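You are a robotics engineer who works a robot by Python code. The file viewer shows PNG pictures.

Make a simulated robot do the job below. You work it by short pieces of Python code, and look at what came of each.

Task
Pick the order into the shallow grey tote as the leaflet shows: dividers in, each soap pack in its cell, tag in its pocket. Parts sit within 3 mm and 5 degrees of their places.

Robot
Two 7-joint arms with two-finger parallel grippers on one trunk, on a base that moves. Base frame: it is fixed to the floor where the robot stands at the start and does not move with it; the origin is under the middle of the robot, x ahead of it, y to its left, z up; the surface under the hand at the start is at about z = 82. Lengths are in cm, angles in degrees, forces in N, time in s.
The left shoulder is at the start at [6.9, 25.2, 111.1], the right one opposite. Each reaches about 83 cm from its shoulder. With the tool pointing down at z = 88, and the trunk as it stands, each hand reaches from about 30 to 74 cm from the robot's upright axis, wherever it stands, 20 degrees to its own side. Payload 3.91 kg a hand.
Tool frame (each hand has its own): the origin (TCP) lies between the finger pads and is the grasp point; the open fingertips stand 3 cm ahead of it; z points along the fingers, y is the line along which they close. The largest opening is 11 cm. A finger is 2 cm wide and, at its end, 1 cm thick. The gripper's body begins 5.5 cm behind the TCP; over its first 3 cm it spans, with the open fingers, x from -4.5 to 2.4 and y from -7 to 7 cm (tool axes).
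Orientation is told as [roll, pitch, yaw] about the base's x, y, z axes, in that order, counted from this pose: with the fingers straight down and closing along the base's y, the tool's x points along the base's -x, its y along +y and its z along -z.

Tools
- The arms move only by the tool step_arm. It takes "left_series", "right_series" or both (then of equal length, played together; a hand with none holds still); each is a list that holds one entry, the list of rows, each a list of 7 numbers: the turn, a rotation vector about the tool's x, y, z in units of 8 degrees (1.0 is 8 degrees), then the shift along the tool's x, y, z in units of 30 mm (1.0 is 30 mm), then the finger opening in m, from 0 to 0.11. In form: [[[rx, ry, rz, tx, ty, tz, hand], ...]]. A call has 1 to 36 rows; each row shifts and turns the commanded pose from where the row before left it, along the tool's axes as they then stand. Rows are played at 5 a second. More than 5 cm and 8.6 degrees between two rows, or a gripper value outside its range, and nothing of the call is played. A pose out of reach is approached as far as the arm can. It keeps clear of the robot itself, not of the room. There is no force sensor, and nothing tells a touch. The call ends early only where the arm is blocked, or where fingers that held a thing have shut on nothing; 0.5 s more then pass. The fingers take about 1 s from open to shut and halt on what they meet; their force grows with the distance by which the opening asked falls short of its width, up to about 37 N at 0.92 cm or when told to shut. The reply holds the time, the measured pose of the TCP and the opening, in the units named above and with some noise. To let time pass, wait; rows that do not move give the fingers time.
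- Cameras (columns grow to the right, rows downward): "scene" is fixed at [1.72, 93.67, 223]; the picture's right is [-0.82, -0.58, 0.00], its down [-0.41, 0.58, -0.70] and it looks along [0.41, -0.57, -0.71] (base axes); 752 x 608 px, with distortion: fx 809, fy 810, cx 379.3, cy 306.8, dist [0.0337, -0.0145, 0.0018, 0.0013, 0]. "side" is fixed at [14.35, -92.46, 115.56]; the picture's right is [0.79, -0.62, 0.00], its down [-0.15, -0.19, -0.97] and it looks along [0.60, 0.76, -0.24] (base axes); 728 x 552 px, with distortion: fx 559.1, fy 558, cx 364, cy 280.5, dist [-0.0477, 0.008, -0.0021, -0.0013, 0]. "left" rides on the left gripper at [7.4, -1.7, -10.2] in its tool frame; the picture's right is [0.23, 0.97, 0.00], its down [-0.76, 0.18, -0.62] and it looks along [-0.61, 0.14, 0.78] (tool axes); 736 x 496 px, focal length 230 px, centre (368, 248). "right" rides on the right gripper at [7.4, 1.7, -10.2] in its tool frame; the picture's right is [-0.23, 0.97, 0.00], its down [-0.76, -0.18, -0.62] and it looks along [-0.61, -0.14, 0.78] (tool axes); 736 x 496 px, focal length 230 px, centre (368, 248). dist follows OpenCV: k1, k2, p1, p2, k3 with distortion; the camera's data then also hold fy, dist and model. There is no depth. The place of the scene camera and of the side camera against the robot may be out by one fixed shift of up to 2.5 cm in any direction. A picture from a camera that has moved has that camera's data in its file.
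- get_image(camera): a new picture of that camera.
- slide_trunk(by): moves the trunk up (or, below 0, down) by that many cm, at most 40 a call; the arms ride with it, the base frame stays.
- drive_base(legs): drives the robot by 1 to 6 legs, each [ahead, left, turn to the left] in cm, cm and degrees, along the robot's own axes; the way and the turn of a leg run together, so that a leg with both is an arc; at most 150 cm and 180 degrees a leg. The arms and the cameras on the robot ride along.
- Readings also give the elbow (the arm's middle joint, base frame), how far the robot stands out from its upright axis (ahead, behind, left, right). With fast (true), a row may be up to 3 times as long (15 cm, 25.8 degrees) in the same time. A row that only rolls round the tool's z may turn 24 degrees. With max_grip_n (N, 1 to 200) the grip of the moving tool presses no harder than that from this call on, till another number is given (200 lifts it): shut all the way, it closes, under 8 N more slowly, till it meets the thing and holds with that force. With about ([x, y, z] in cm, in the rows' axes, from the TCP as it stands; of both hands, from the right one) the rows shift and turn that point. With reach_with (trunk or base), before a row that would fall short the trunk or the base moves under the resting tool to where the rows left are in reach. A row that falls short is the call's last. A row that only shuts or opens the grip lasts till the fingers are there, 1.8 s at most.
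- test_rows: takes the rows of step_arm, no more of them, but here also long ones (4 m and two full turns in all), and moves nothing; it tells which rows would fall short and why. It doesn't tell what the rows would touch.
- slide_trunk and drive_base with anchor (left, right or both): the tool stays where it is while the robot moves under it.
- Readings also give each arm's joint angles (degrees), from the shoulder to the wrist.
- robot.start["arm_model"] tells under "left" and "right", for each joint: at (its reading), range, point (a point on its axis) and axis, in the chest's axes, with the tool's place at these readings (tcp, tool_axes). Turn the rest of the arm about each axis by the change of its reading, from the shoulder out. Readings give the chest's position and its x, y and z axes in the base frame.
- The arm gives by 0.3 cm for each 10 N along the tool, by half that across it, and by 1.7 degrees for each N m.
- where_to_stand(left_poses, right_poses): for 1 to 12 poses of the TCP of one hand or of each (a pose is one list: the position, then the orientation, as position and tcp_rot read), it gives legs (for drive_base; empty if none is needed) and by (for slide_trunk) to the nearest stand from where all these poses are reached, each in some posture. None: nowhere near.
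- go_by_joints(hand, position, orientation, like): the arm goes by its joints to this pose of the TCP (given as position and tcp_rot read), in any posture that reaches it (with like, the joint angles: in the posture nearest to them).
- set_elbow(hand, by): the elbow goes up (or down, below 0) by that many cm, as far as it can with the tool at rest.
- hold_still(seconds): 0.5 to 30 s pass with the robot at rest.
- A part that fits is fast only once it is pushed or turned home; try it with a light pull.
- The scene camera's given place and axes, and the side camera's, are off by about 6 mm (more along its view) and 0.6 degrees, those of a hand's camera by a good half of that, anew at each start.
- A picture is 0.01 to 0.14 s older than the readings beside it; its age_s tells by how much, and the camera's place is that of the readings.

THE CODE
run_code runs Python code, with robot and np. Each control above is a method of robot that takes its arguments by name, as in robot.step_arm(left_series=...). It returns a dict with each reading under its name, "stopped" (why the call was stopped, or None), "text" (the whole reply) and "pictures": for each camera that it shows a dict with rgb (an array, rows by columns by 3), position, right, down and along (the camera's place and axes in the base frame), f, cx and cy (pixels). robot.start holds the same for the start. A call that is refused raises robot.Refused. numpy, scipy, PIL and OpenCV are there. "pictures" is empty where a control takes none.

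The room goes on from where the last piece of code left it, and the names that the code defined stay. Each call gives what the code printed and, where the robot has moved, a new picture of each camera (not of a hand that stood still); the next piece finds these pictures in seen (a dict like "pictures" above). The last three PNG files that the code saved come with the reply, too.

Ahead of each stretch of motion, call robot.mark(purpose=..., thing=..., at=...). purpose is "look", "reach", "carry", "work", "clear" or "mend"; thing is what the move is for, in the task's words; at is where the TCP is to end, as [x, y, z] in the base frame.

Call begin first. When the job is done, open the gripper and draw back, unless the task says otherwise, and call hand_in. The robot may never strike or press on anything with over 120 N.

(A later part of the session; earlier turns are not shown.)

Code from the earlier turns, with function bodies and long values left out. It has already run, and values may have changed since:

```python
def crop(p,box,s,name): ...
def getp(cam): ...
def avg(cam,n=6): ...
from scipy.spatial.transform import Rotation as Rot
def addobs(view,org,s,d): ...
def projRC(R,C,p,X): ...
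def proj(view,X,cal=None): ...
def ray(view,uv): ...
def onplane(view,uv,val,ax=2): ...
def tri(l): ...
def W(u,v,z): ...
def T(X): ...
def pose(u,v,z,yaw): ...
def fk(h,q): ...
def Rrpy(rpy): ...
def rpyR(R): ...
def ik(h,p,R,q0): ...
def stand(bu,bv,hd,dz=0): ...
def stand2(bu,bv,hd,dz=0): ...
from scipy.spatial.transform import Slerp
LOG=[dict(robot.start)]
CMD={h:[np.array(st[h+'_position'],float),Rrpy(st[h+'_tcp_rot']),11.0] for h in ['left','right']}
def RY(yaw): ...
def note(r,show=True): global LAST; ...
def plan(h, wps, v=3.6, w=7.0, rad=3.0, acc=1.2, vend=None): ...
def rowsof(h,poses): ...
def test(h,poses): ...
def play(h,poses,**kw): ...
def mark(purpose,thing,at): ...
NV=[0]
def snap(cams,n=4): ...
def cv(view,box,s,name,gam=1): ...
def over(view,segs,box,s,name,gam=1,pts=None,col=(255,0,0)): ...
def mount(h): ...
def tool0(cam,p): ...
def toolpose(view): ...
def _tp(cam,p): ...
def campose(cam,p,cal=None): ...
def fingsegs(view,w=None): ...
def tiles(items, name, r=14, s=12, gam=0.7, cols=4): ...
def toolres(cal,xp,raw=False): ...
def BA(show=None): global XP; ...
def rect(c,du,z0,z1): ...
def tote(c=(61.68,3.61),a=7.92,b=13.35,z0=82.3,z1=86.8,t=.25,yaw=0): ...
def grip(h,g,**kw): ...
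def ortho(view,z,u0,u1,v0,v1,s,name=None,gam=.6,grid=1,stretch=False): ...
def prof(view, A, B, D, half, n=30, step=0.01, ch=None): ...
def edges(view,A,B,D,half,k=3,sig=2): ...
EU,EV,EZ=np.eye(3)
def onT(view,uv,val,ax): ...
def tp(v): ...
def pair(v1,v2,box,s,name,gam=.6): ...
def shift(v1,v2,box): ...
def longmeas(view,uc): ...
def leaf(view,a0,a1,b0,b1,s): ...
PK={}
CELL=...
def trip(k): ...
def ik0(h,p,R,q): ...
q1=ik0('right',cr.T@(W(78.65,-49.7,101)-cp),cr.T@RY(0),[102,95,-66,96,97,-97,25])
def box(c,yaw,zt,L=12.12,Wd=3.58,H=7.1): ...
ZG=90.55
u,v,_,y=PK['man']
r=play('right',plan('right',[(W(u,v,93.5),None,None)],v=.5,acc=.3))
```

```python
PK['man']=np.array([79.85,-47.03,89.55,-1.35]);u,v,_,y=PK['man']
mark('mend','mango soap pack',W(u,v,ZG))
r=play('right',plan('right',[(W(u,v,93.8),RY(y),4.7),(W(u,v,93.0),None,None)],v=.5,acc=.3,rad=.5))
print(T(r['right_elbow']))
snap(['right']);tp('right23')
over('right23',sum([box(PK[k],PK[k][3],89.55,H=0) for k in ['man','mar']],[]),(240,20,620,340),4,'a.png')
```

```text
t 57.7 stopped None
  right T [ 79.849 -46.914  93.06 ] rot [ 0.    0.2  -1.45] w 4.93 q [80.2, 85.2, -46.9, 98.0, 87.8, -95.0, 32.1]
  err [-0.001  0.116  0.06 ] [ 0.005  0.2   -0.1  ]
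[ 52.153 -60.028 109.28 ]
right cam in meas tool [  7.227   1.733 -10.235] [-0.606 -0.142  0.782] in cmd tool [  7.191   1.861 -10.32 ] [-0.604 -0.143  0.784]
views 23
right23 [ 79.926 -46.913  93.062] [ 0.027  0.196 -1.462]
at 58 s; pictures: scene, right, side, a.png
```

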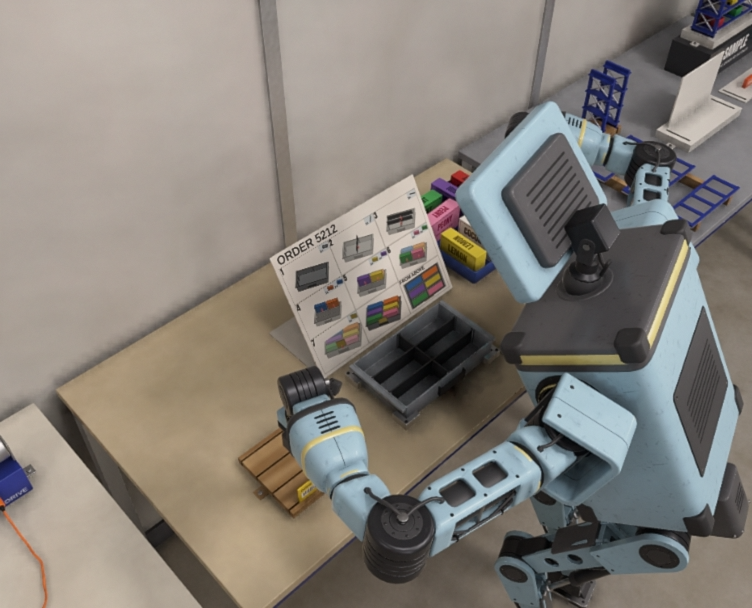

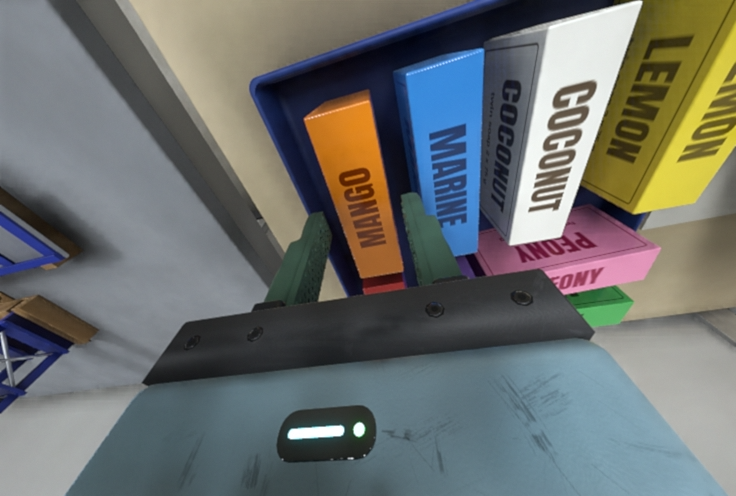

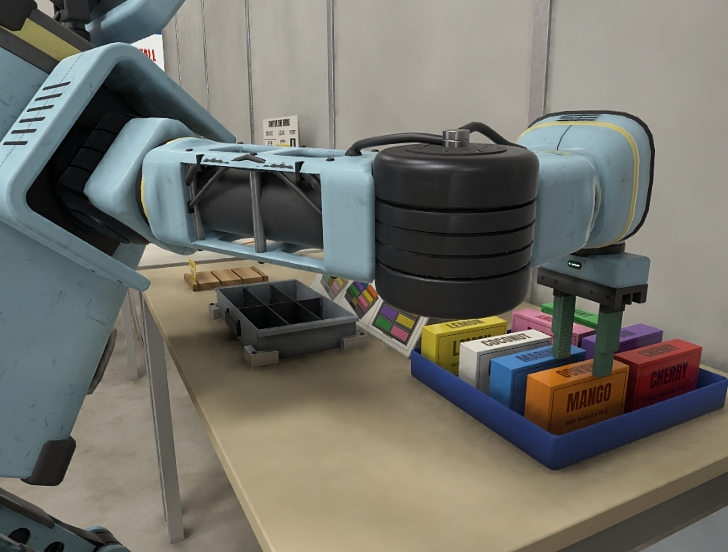

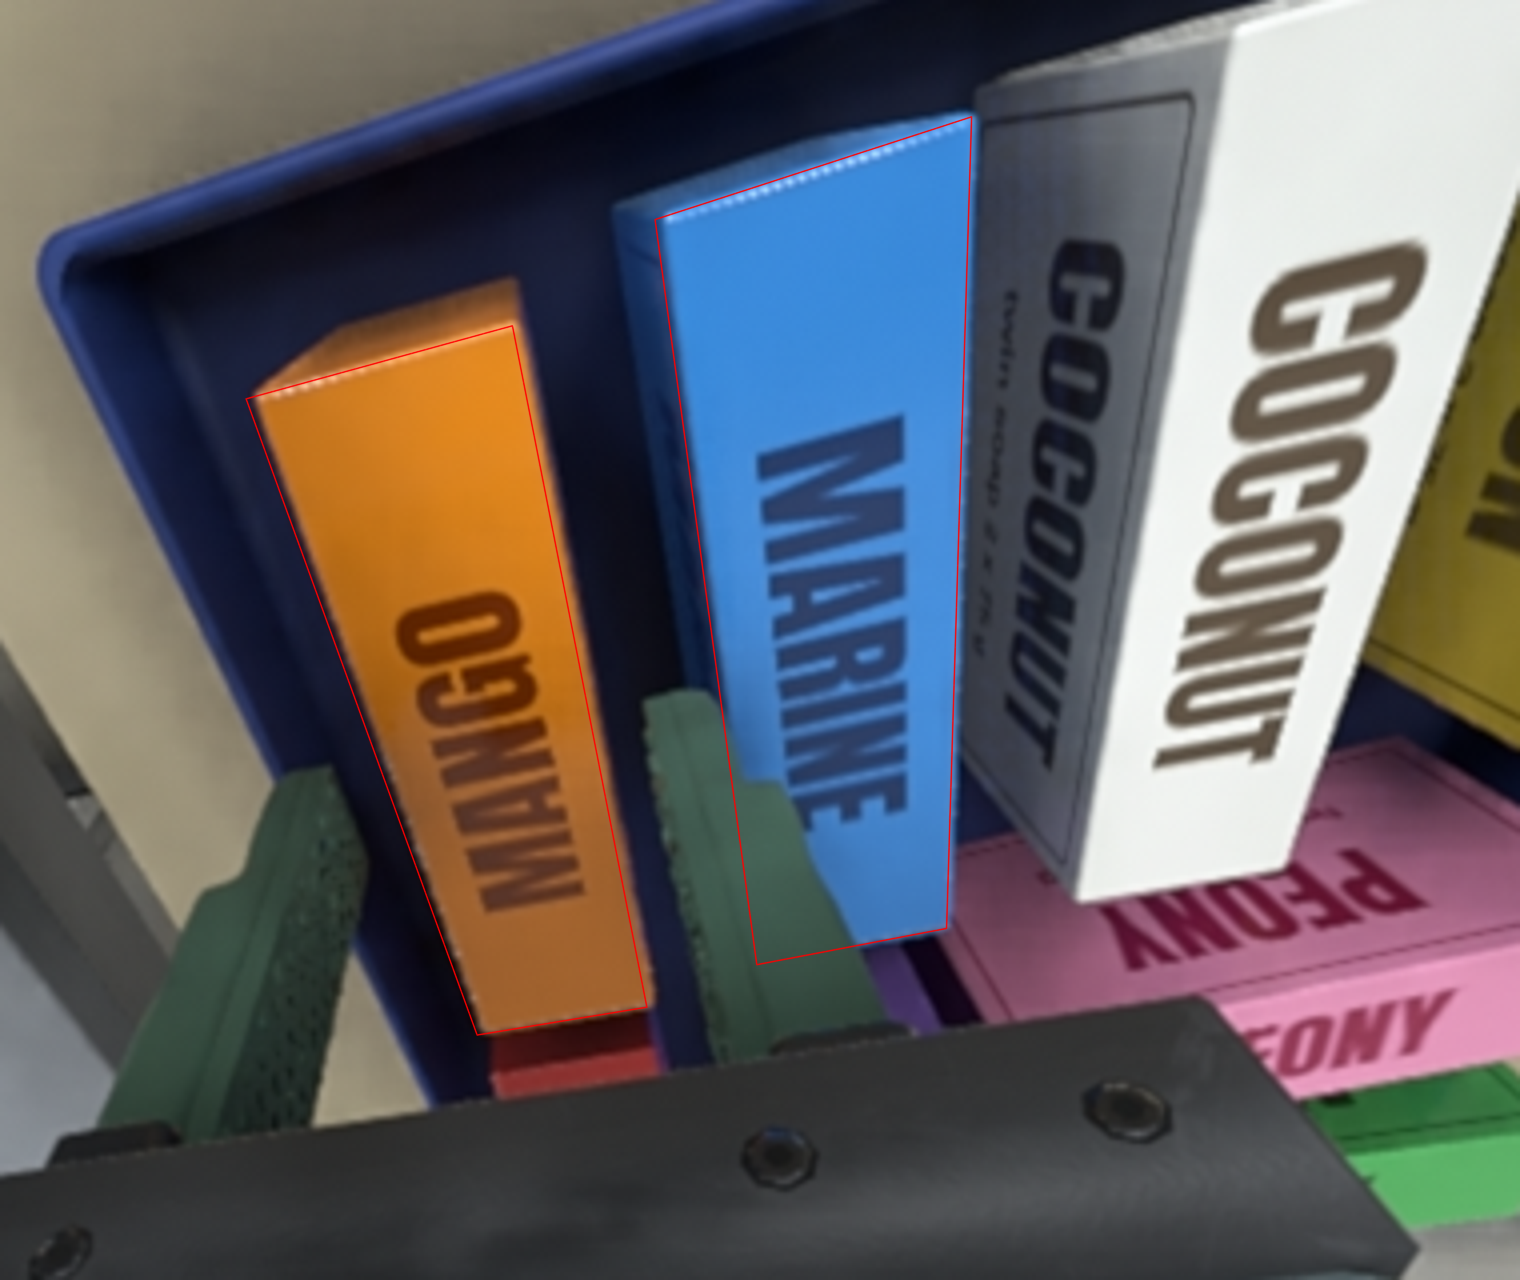

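```python
CMD['right'][2]=4.55
r=play('right',plan('right',[(W(u,v,ZG),None,4.55)],v=.5,acc=.3))
assert abs(r['right_position'][2]-ZG)<.35
grip('right',0,max_grip_n=20)
snap(['right']);tp('right24')
def inhand(view,name='a.png'):
    t,R=toolpose(view);t=T(t)
    return ortho(view,t[2]-1.0,t[0]-8,t[0]+8,t[1]-8,t[1]+8,70,name,gam=.8)
_=inhand('right24')
def carrypath(k,zc=100):
    u,v,_,y=PK[k];cu,cv_=CELL[k]
    return plan('right',[(W(u,v,zc+1),None,None),(W(69,-27,zc+.5),RY(y+(90-y)*.6),None),(W(cu,cv_,zc),RY(90),None),(W(cu,cv_,96.5),None,None)],rad=[2,10,2],acc=.5,vend=.6)
test('right',carrypath('man'))
```

```text
t 59.4 stopped None
  right T [ 79.89  -46.967  90.68 ] rot [ 0.    0.2  -1.45] w 4.52 q [77.5, 85.5, -48.4, 98.1, 87.2, -90.8, 32.0]
  err [0.04  0.063 0.13 ] [ 0.005  0.2   -0.1  ]
t 60.4 stopped None
  right T [ 79.889 -46.958  90.67 ] rot [ 0.1   0.2  -1.45] w 3.54 q [77.5, 85.5, -48.4, 98.1, 87.2, -90.8, 32.0]
  err [0.039 0.072 0.12 ] [ 0.105  0.197 -0.1  ]
right cam in meas tool [  7.311   1.67  -10.062] [-0.607 -0.144  0.781] in cmd tool [  7.236   1.739 -10.21 ] [-0.604 -0.143  0.784]
views 24
right24 [ 79.925 -46.993  90.588] [ 0.032  0.172 -1.433]
25 rows: every row is in reach
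at 60 s; pictures: scene, right, side, a.png
```

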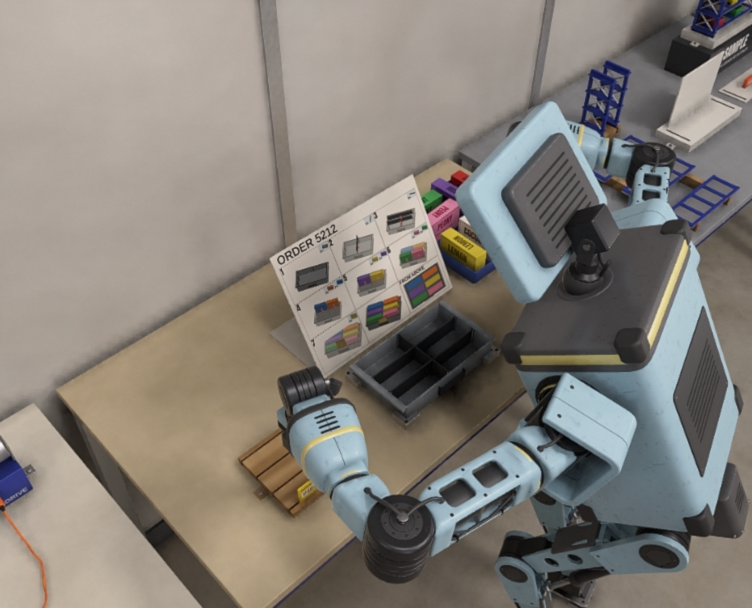

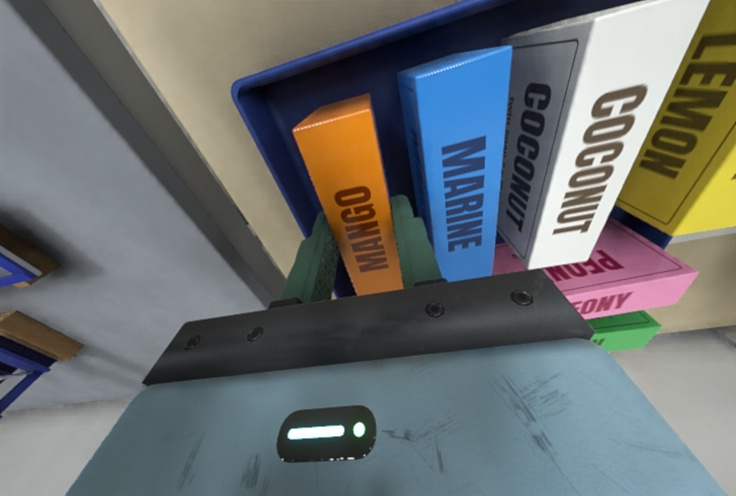

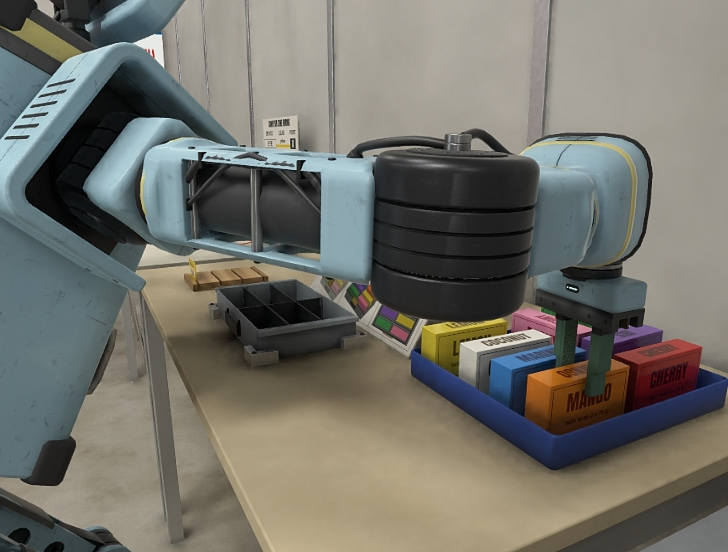

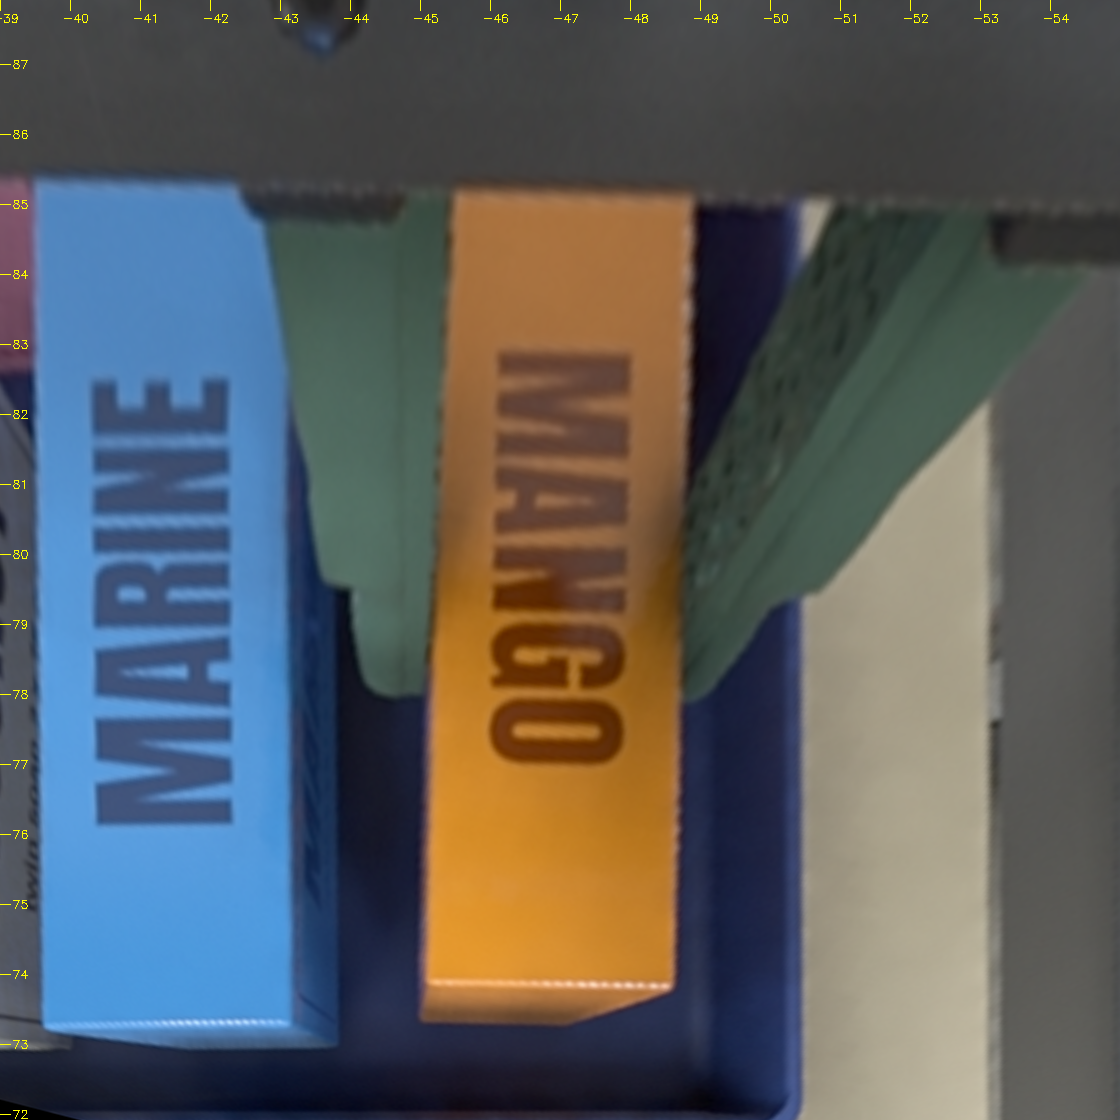

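```python
def plan2(h,wps,vlim,w=7.0,rad=3.0,acc=.9):
    # like plan, with a speed limit (cm/row) for each leg
    P=[CMD[h][0]];Rs=[CMD[h][1]];G=[CMD[h][2]]
    for p,R,g in wps:
        P.append(np.array(p,float));Rs.append(Rs[-1] if R is None else R);G.append(G[-1] if g is None else g)
    P=np.array(P);RR=Rot.from_matrix(np.array(Rs))
    d=[max(np.linalg.norm(P[i+1]-P[i]),1e-3) for i in range(len(P)-1)]
    vl=[min(vlim[i],w*d[i]/max(1e-6,np.degrees((RR[i].inv()*RR[i+1]).magnitude()))) for i in range(len(d))]
    s=np.r_[0,np.cumsum(d)];L=s[-1]
    def pos(x):
        for i in range(1,len(P)-1):
            r=min(rad[i-1] if np.ndim(rad) else rad,d[i-1]*(.5 if i>1 else .95),d[i]*(.5 if i<len(P)-2 else .95))
            if abs(x-s[i])<r:
                a=P[i]+(P[i-1]-P[i])*r/d[i-1];b=P[i]+(P[i+1]-P[i])*r/d[i];t=(x-s[i]+r)/(2*r)
                return (1-t)**2*a+2*t*(1-t)*P[i]+t*t*b
        return np.array([np.interp(x,s,P[:,k]) for k in range(3)])
    xs=np.linspace(0,L,3001);xm=(xs[1:]+xs[:-1])/2;dx=xs[1]
    vv=np.array(vl)[np.searchsorted(s,xm)-1]
    vv=np.minimum(vv,np.minimum(np.sqrt(acc*1.2*xm),np.sqrt(acc*.8*(L-xm))))
    for i in range(1,len(vv)): vv[i]=min(vv[i],np.sqrt(vv[i-1]**2+2*acc*dx))
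    for i in range(len(vv)-2,-1,-1): vv[i]=min(vv[i],np.sqrt(vv[i+1]**2+2*acc*dx))
    tt=np.r_[0,np.cumsum(dx/vv)];n=max(1,int(np.ceil(tt[-1])))
    X=np.interp(np.linspace(0,tt[-1],n+1)[1:],tt,xs);X[-1]=L
    sl=Slerp(s,RR)
    return [(pos(x),sl(min(x,L)).as_matrix(),float(np.interp(x,s,G))) for x in X]
cu,cv_=CELL['man']
mark('carry','mango soap pack',W(cu,cv_,90.45))
ps=plan2('right',[(W(u,v,101.5),None,None),(W(69,-27,101),RY(50),None),(W(cu,cv_,100),RY(90),None),(W(cu,cv_,96.8),None,None)],[1.0,2.8,3.2,1.5],rad=[2,10,2])
test('right',ps)
r=play('right',ps)
snap(['right','side','scene']);tp('right25')
_=ortho('right25',86.65,52,71,-13,18,50,'a.png')
```

```text
34 rows: every row is in reach
t 67.5 stopped None
  right T [66.934 -3.207 96.8  ] rot [ 0.   -0.1  90.05] w 3.53 q [116.5, 29.1, -79.2, 111.0, 91.5, -99.7, 10.9]
  err [-0.086 -0.102  0.   ] [0.1  0.   0.05]
right cam in meas tool [  7.407   1.641 -10.073] [-0.606 -0.142  0.783] in cmd tool [  7.528   1.721 -10.06 ] [-0.607 -0.141  0.782]
views 25
right25 [66.976 -3.223 96.719] [-0.002 -0.068 90.082]
at 68 s; pictures: scene, right, side, a.png
```

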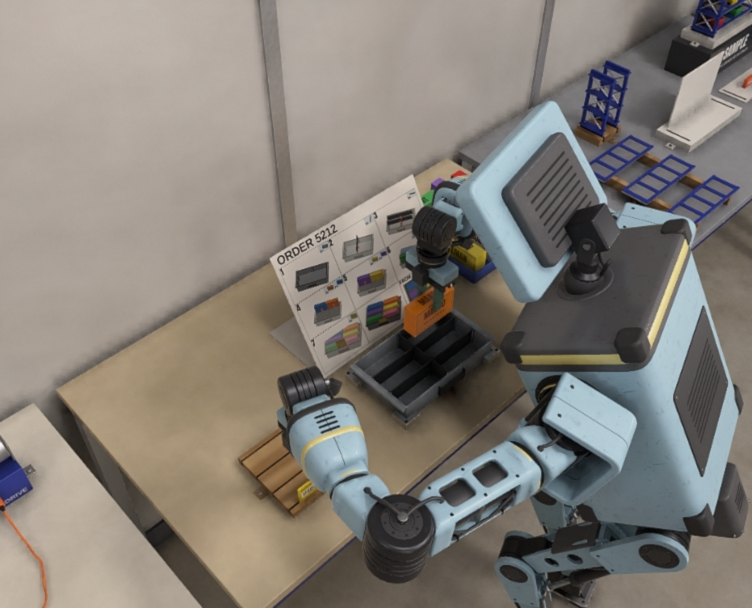

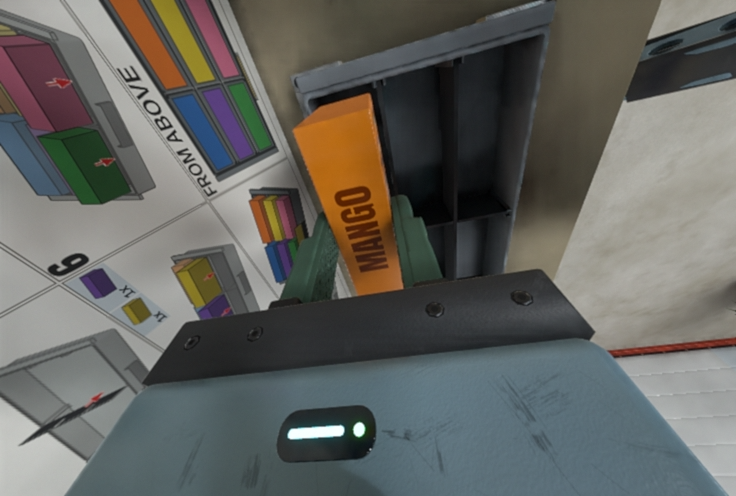

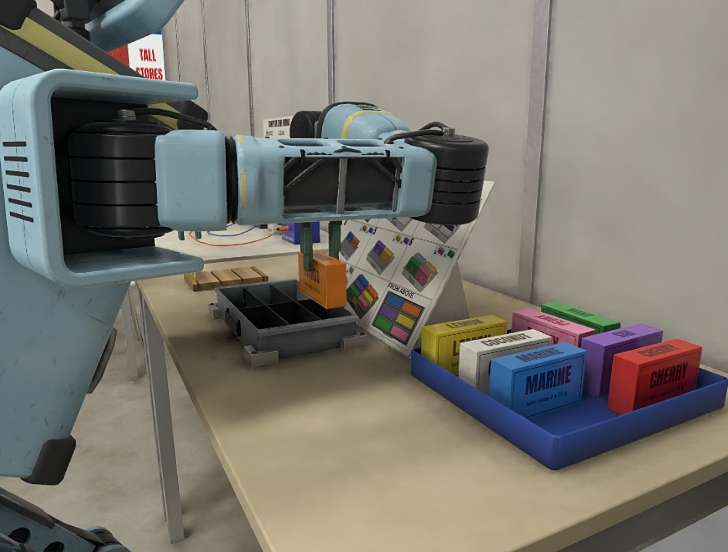

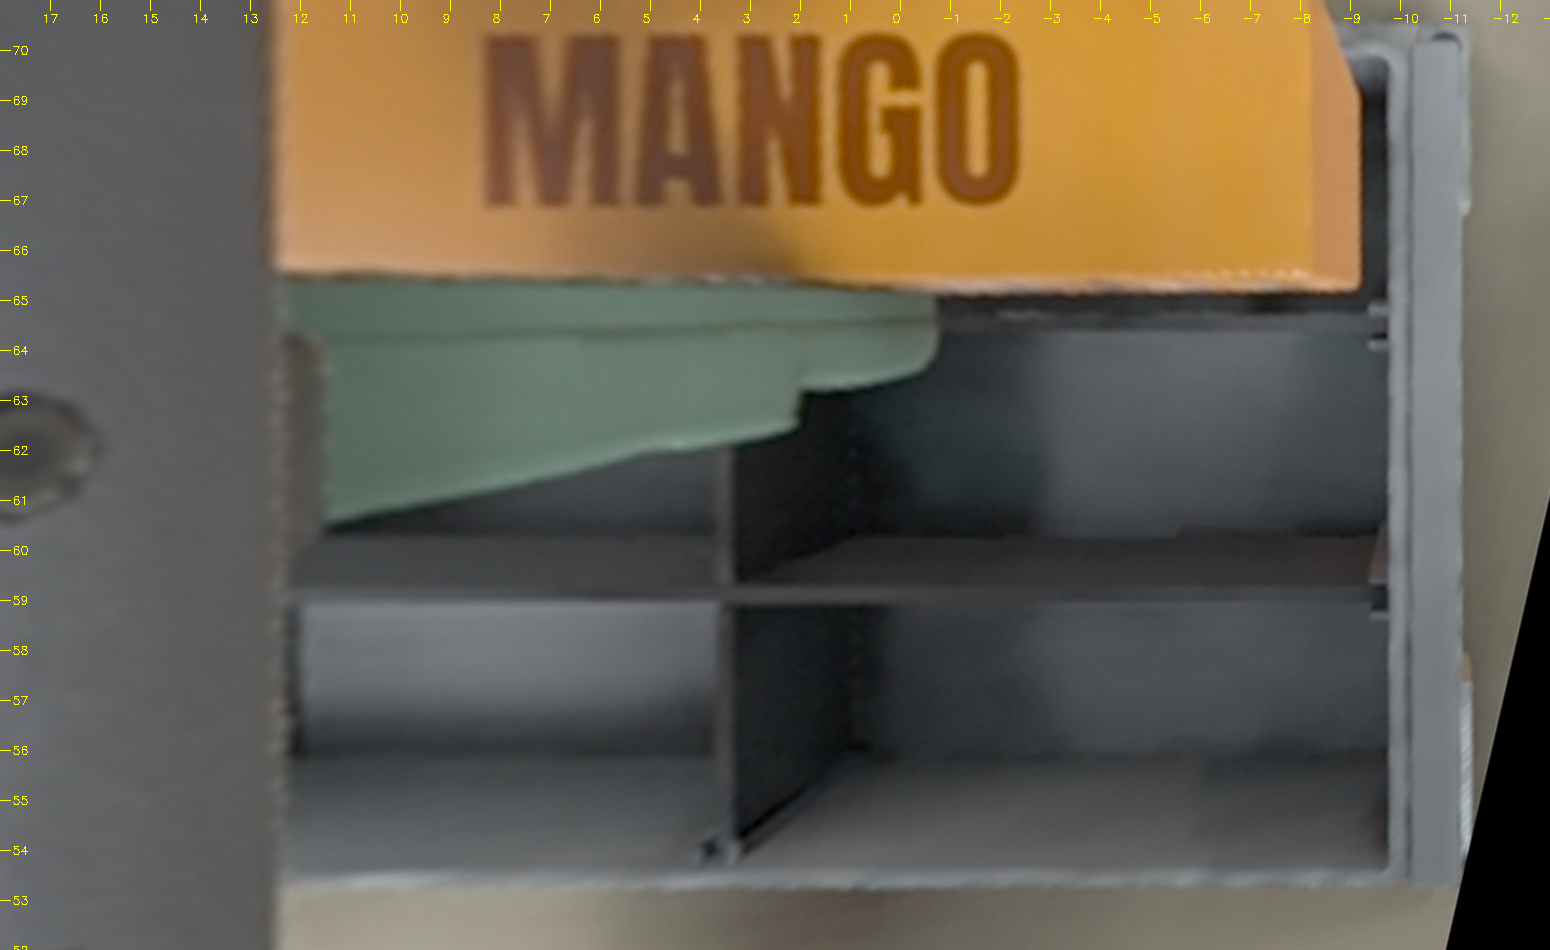

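```python
over('side25',box((66.95,-3.13),90,95.75,H=7.1),(280,240,370,335),11,'a.png',.7)
over('scene25',box((66.95,-3.13),90,95.75,H=7.1),(390,270,480,350),11,'b.png',.7)
print(shift('right24','right25',(335,185,380,270)))
```

```text
(array([ 0.031, -0.064]), 0.63)
at 68 s; pictures: a.png, b.png
```

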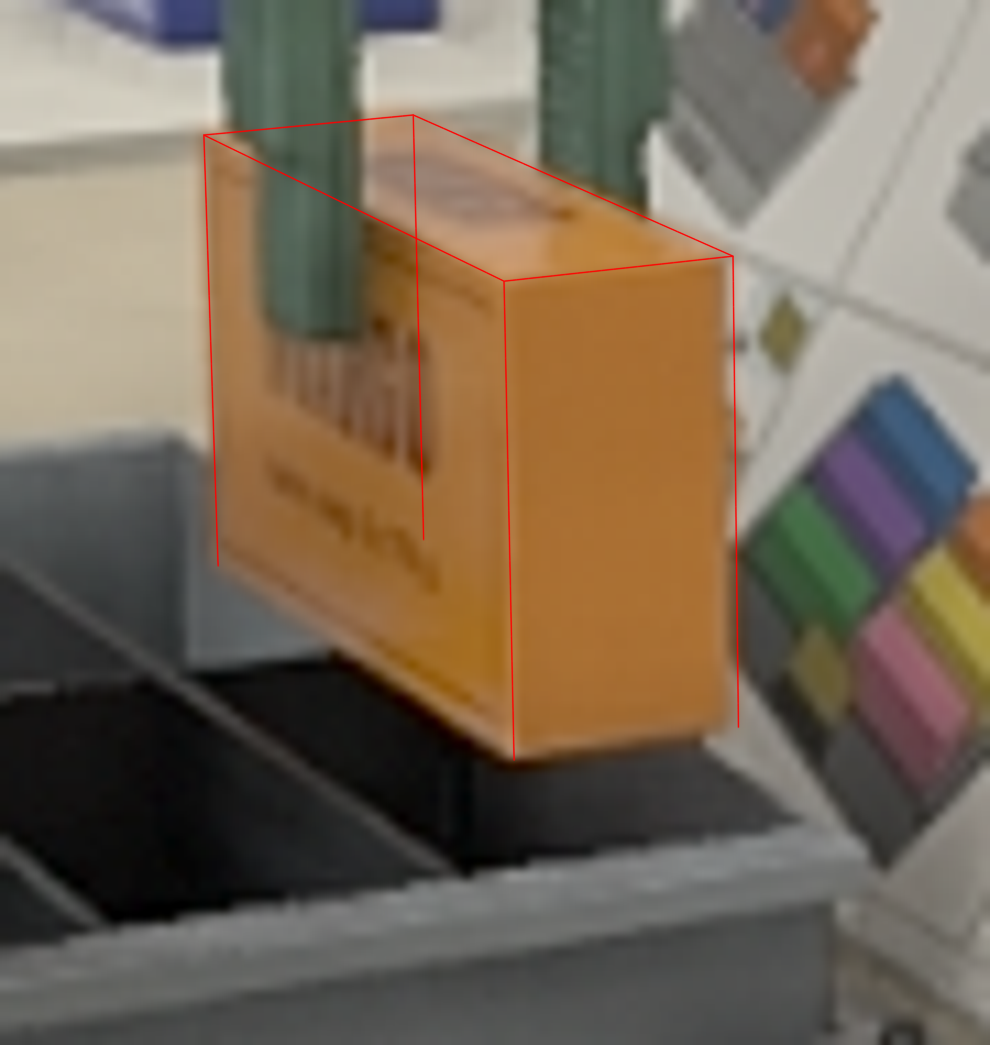

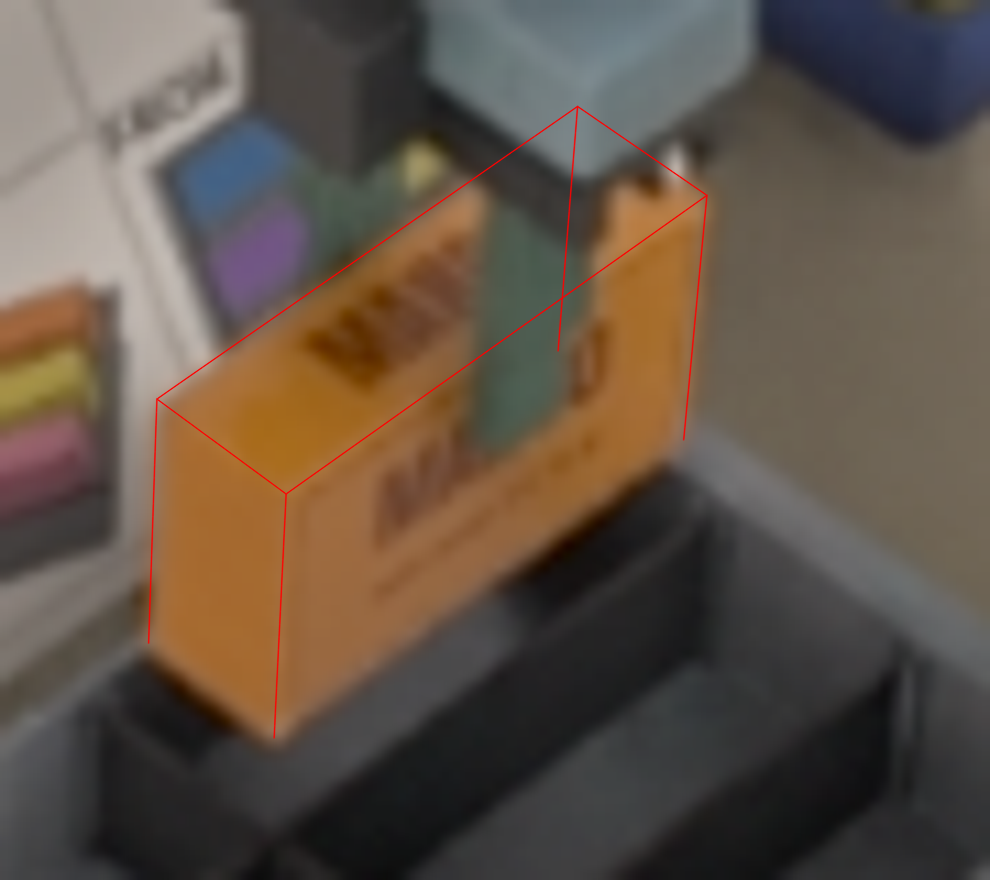

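```python
ZP=90.45
r=play('right',plan2('right',[(W(cu+.13,cv_+.02,95.5),None,None),(W(cu+.13,cv_+.02,ZP),None,None)],[1.0,1.0],rad=.5))
snap(['right','side']);tp('right26')
def cellmeas(view,k):
    cu,cv_=CELL[k];t=T(toolpose(view)[0]);zt=t[2]-1.02
    print('pack near end',edges(view,(t[0]-1,t[1]-6.08,zt),(t[0]+1,t[1]-6.08,zt),EV,.3,2))
    for dv in(-4.5,3): print('pack sides',dv,edges(view,(t[0]+1.8,t[1]+dv-1,zt),(t[0]+1.8,t[1]+dv+1,zt),EU,.3,1),edges(view,(t[0]-1.8,t[1]+dv-1,zt),(t[0]-1.8,t[1]+dv+1,zt),EU,.3,1))
cellmeas('right26','man')
_=ortho('right26',86.8,52,71,-13,8,70,'a.png')
```

```text
t 69.6 stopped None
  right T [67.083 -3.086 90.53 ] rot [ 0.    0.   90.05] w 3.53 q [111.4, 29.7, -84.0, 111.0, 84.8, -94.6, 10.0]
  err [-0.067 -0.001  0.08 ] [0.   0.   0.05]
right cam in meas tool [  7.263   1.49  -10.27 ] [-0.605 -0.142  0.784] in cmd tool [  7.265   1.55  -10.35 ] [-0.605 -0.142  0.784]
views 26
right26 [67.203 -3.033 90.546] [ 0.007  0.063 90.036]
pack near end [(-9.32, 3.8), (-9.15, 6.7)]
pack sides -4.5 [(68.98, -12.4)] [(65.33, 12.2)]
pack sides 3 [(68.99, -4.0)] [(65.51, 7.4)]
at 70 s; pictures: scene, right, side, a.png
```

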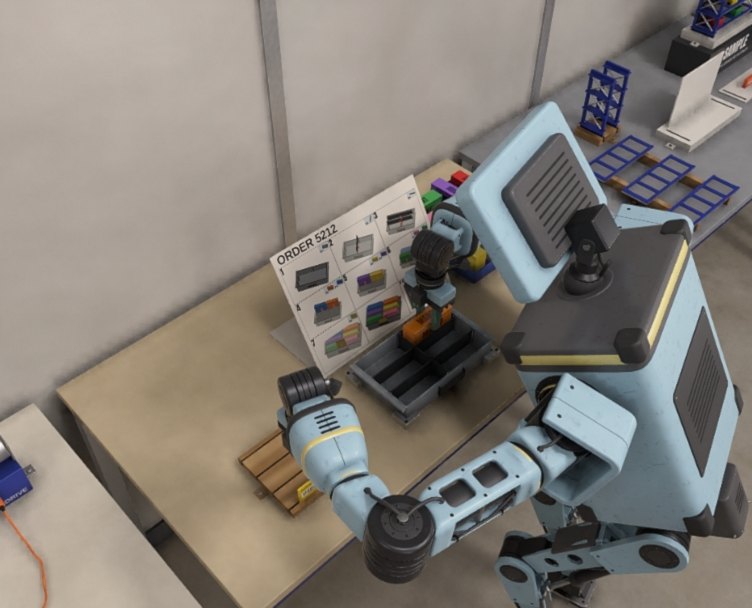

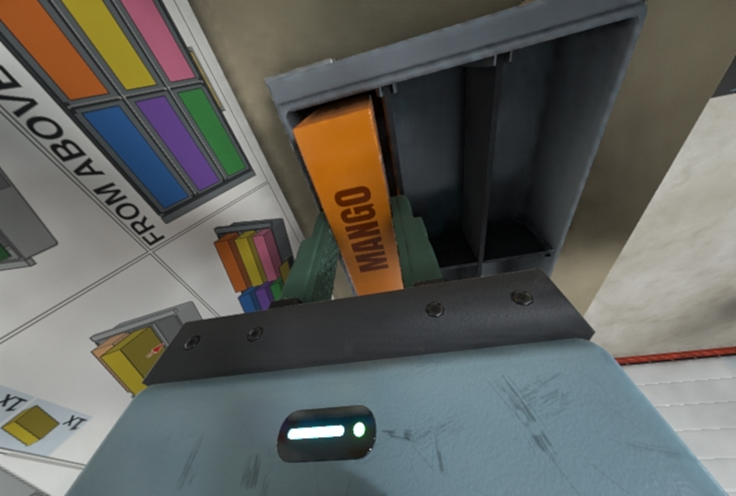

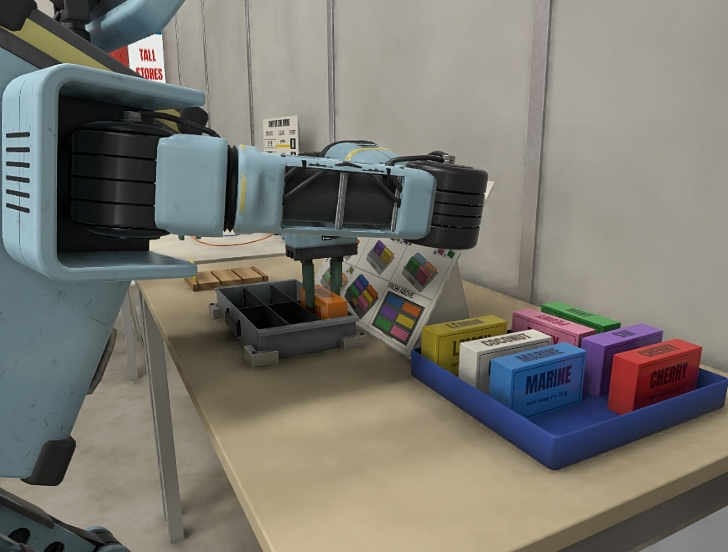

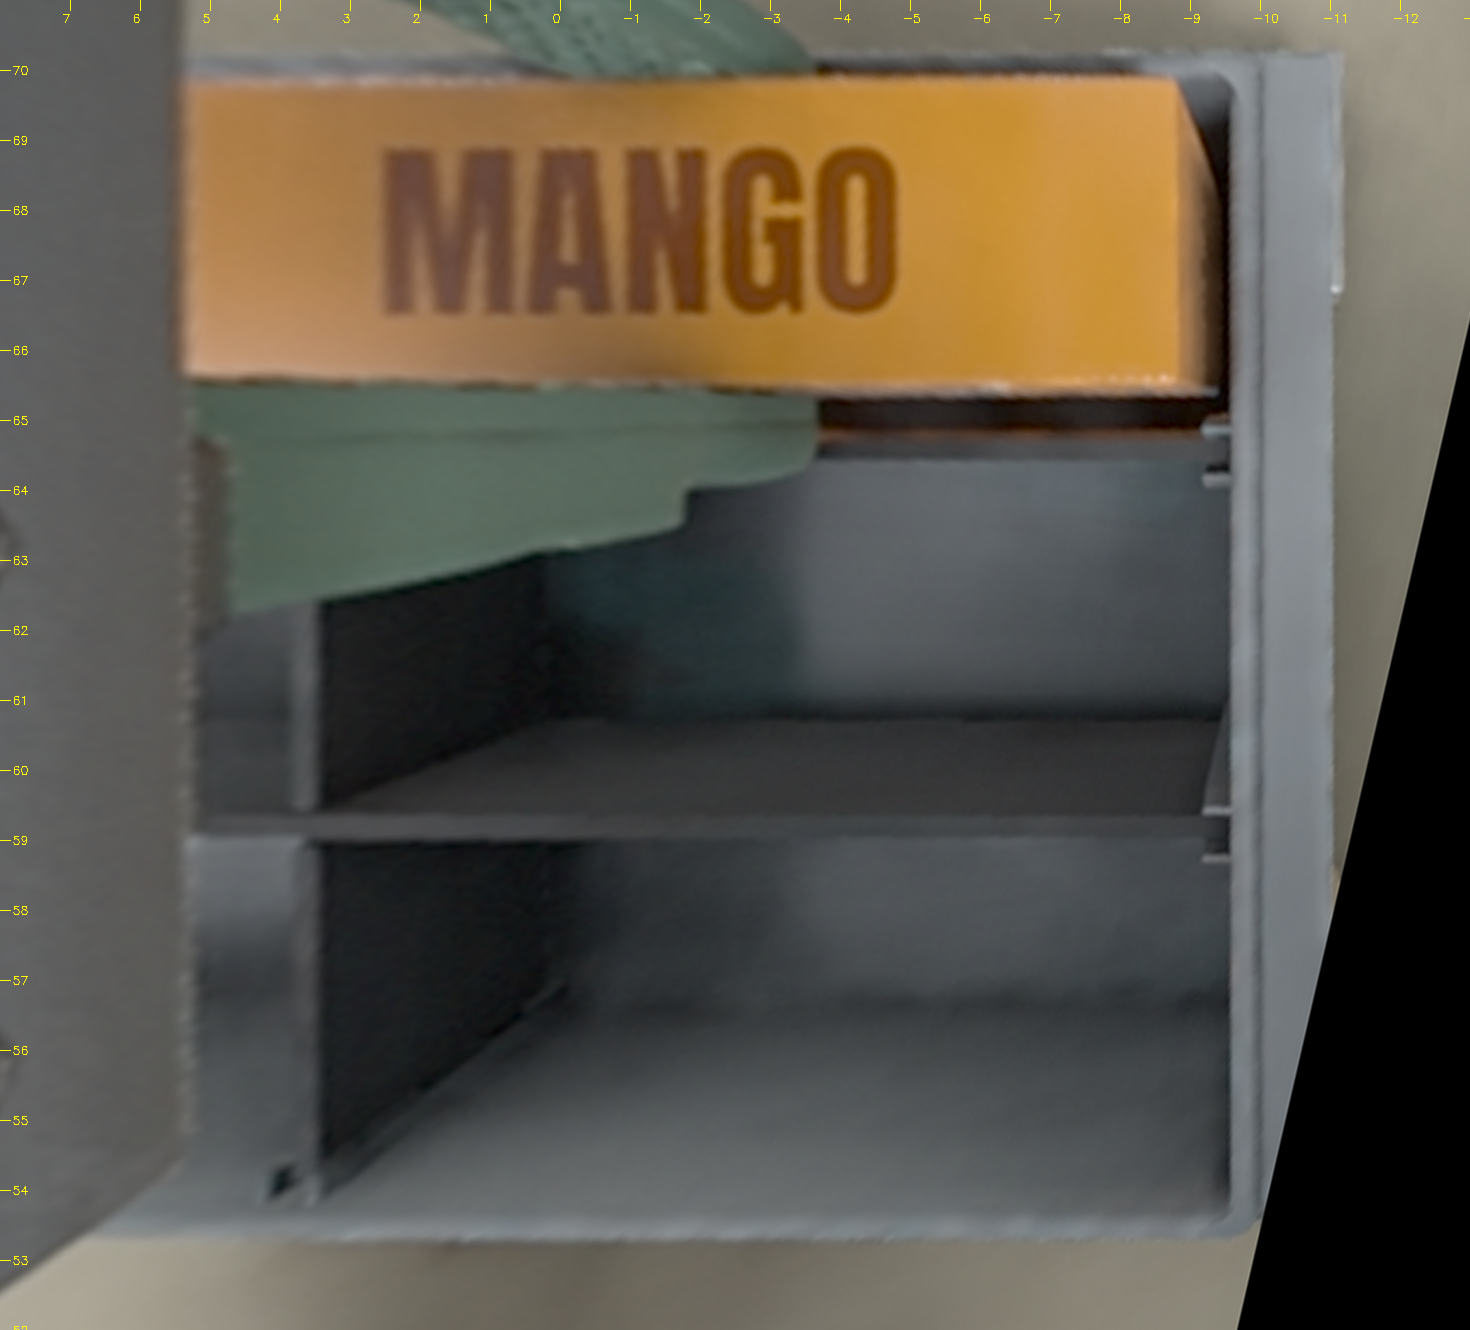

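```python
mark('clear','mango soap pack',CMD['right'][0]+[0,0,6])
grip('right',4.6)
snap(['right']); print('pack moved',shift('right26','right27',(338,185,378,268)))
def reach(k,name,g,zh=93.3):
    u,v,_,y=PK[k];t=T(CMD['right'][0])
    mark('reach',name,W(u,v,ZG))
    mid=W(69,-27,97) if u<85 else W(73,-30,97)
    ps=plan2('right',[(W(t[0],t[1],97),None,None),(mid,RY(y+(90-y)*.42),g),(W(u,v,96.5),RY(y),None),(W(u,v,zh),None,None)],[1.3,3.4,3.0,1.5],rad=[2.5,10,2])
    r=test('right',ps); assert 'every row' in r['text']
    play('right',ps); snap(['right']);n='right%d'%NV[0];tp(n);return n
PK['mar'][:2]=79.3,-41.36
n=reach('mar','marine soap pack',4.9)
over(n,sum([box(PK[k],PK[k][3],89.55,H=0) for k in ['coc','mar']],[]),(240,20,620,340),4,'a.png')
```

```text
t 70.6 stopped None
  right T [67.138 -3.106 90.43 ] rot [ 0.    0.   90.05] w 4.61 q [111.3, 29.7, -84.0, 111.0, 84.7, -94.5, 10.0]
  err [-0.012 -0.021 -0.02 ] [0.   0.   0.05]
right cam in meas tool [  7.219   1.733 -10.12 ] [-0.604 -0.14   0.785] in cmd tool [  7.241   1.739 -10.1  ] [-0.604 -0.14   0.785]
views 27
pack moved (array([-0.217,  0.941]), 0.97)
26 rows: every row is in reach
t 76.2 stopped None
  right T [ 79.379 -41.32   93.31 ] rot [0.   0.1  0.75] w 4.91 q [106.5, 82.2, -74.4, 103.7, 89.2, -93.8, 39.7]
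  err [0.079 0.04  0.01 ] [-0.001  0.1    0.3  ]
right cam in meas tool [  7.437   1.811 -10.197] [-0.607 -0.142  0.782] in cmd tool [  7.349   1.811 -10.22 ] [-0.606 -0.139  0.783]
views 28
right28 [ 79.351 -41.279  93.295] [-0.02   0.09   0.795]
at 76 s; pictures: scene, right, side, a.png
```

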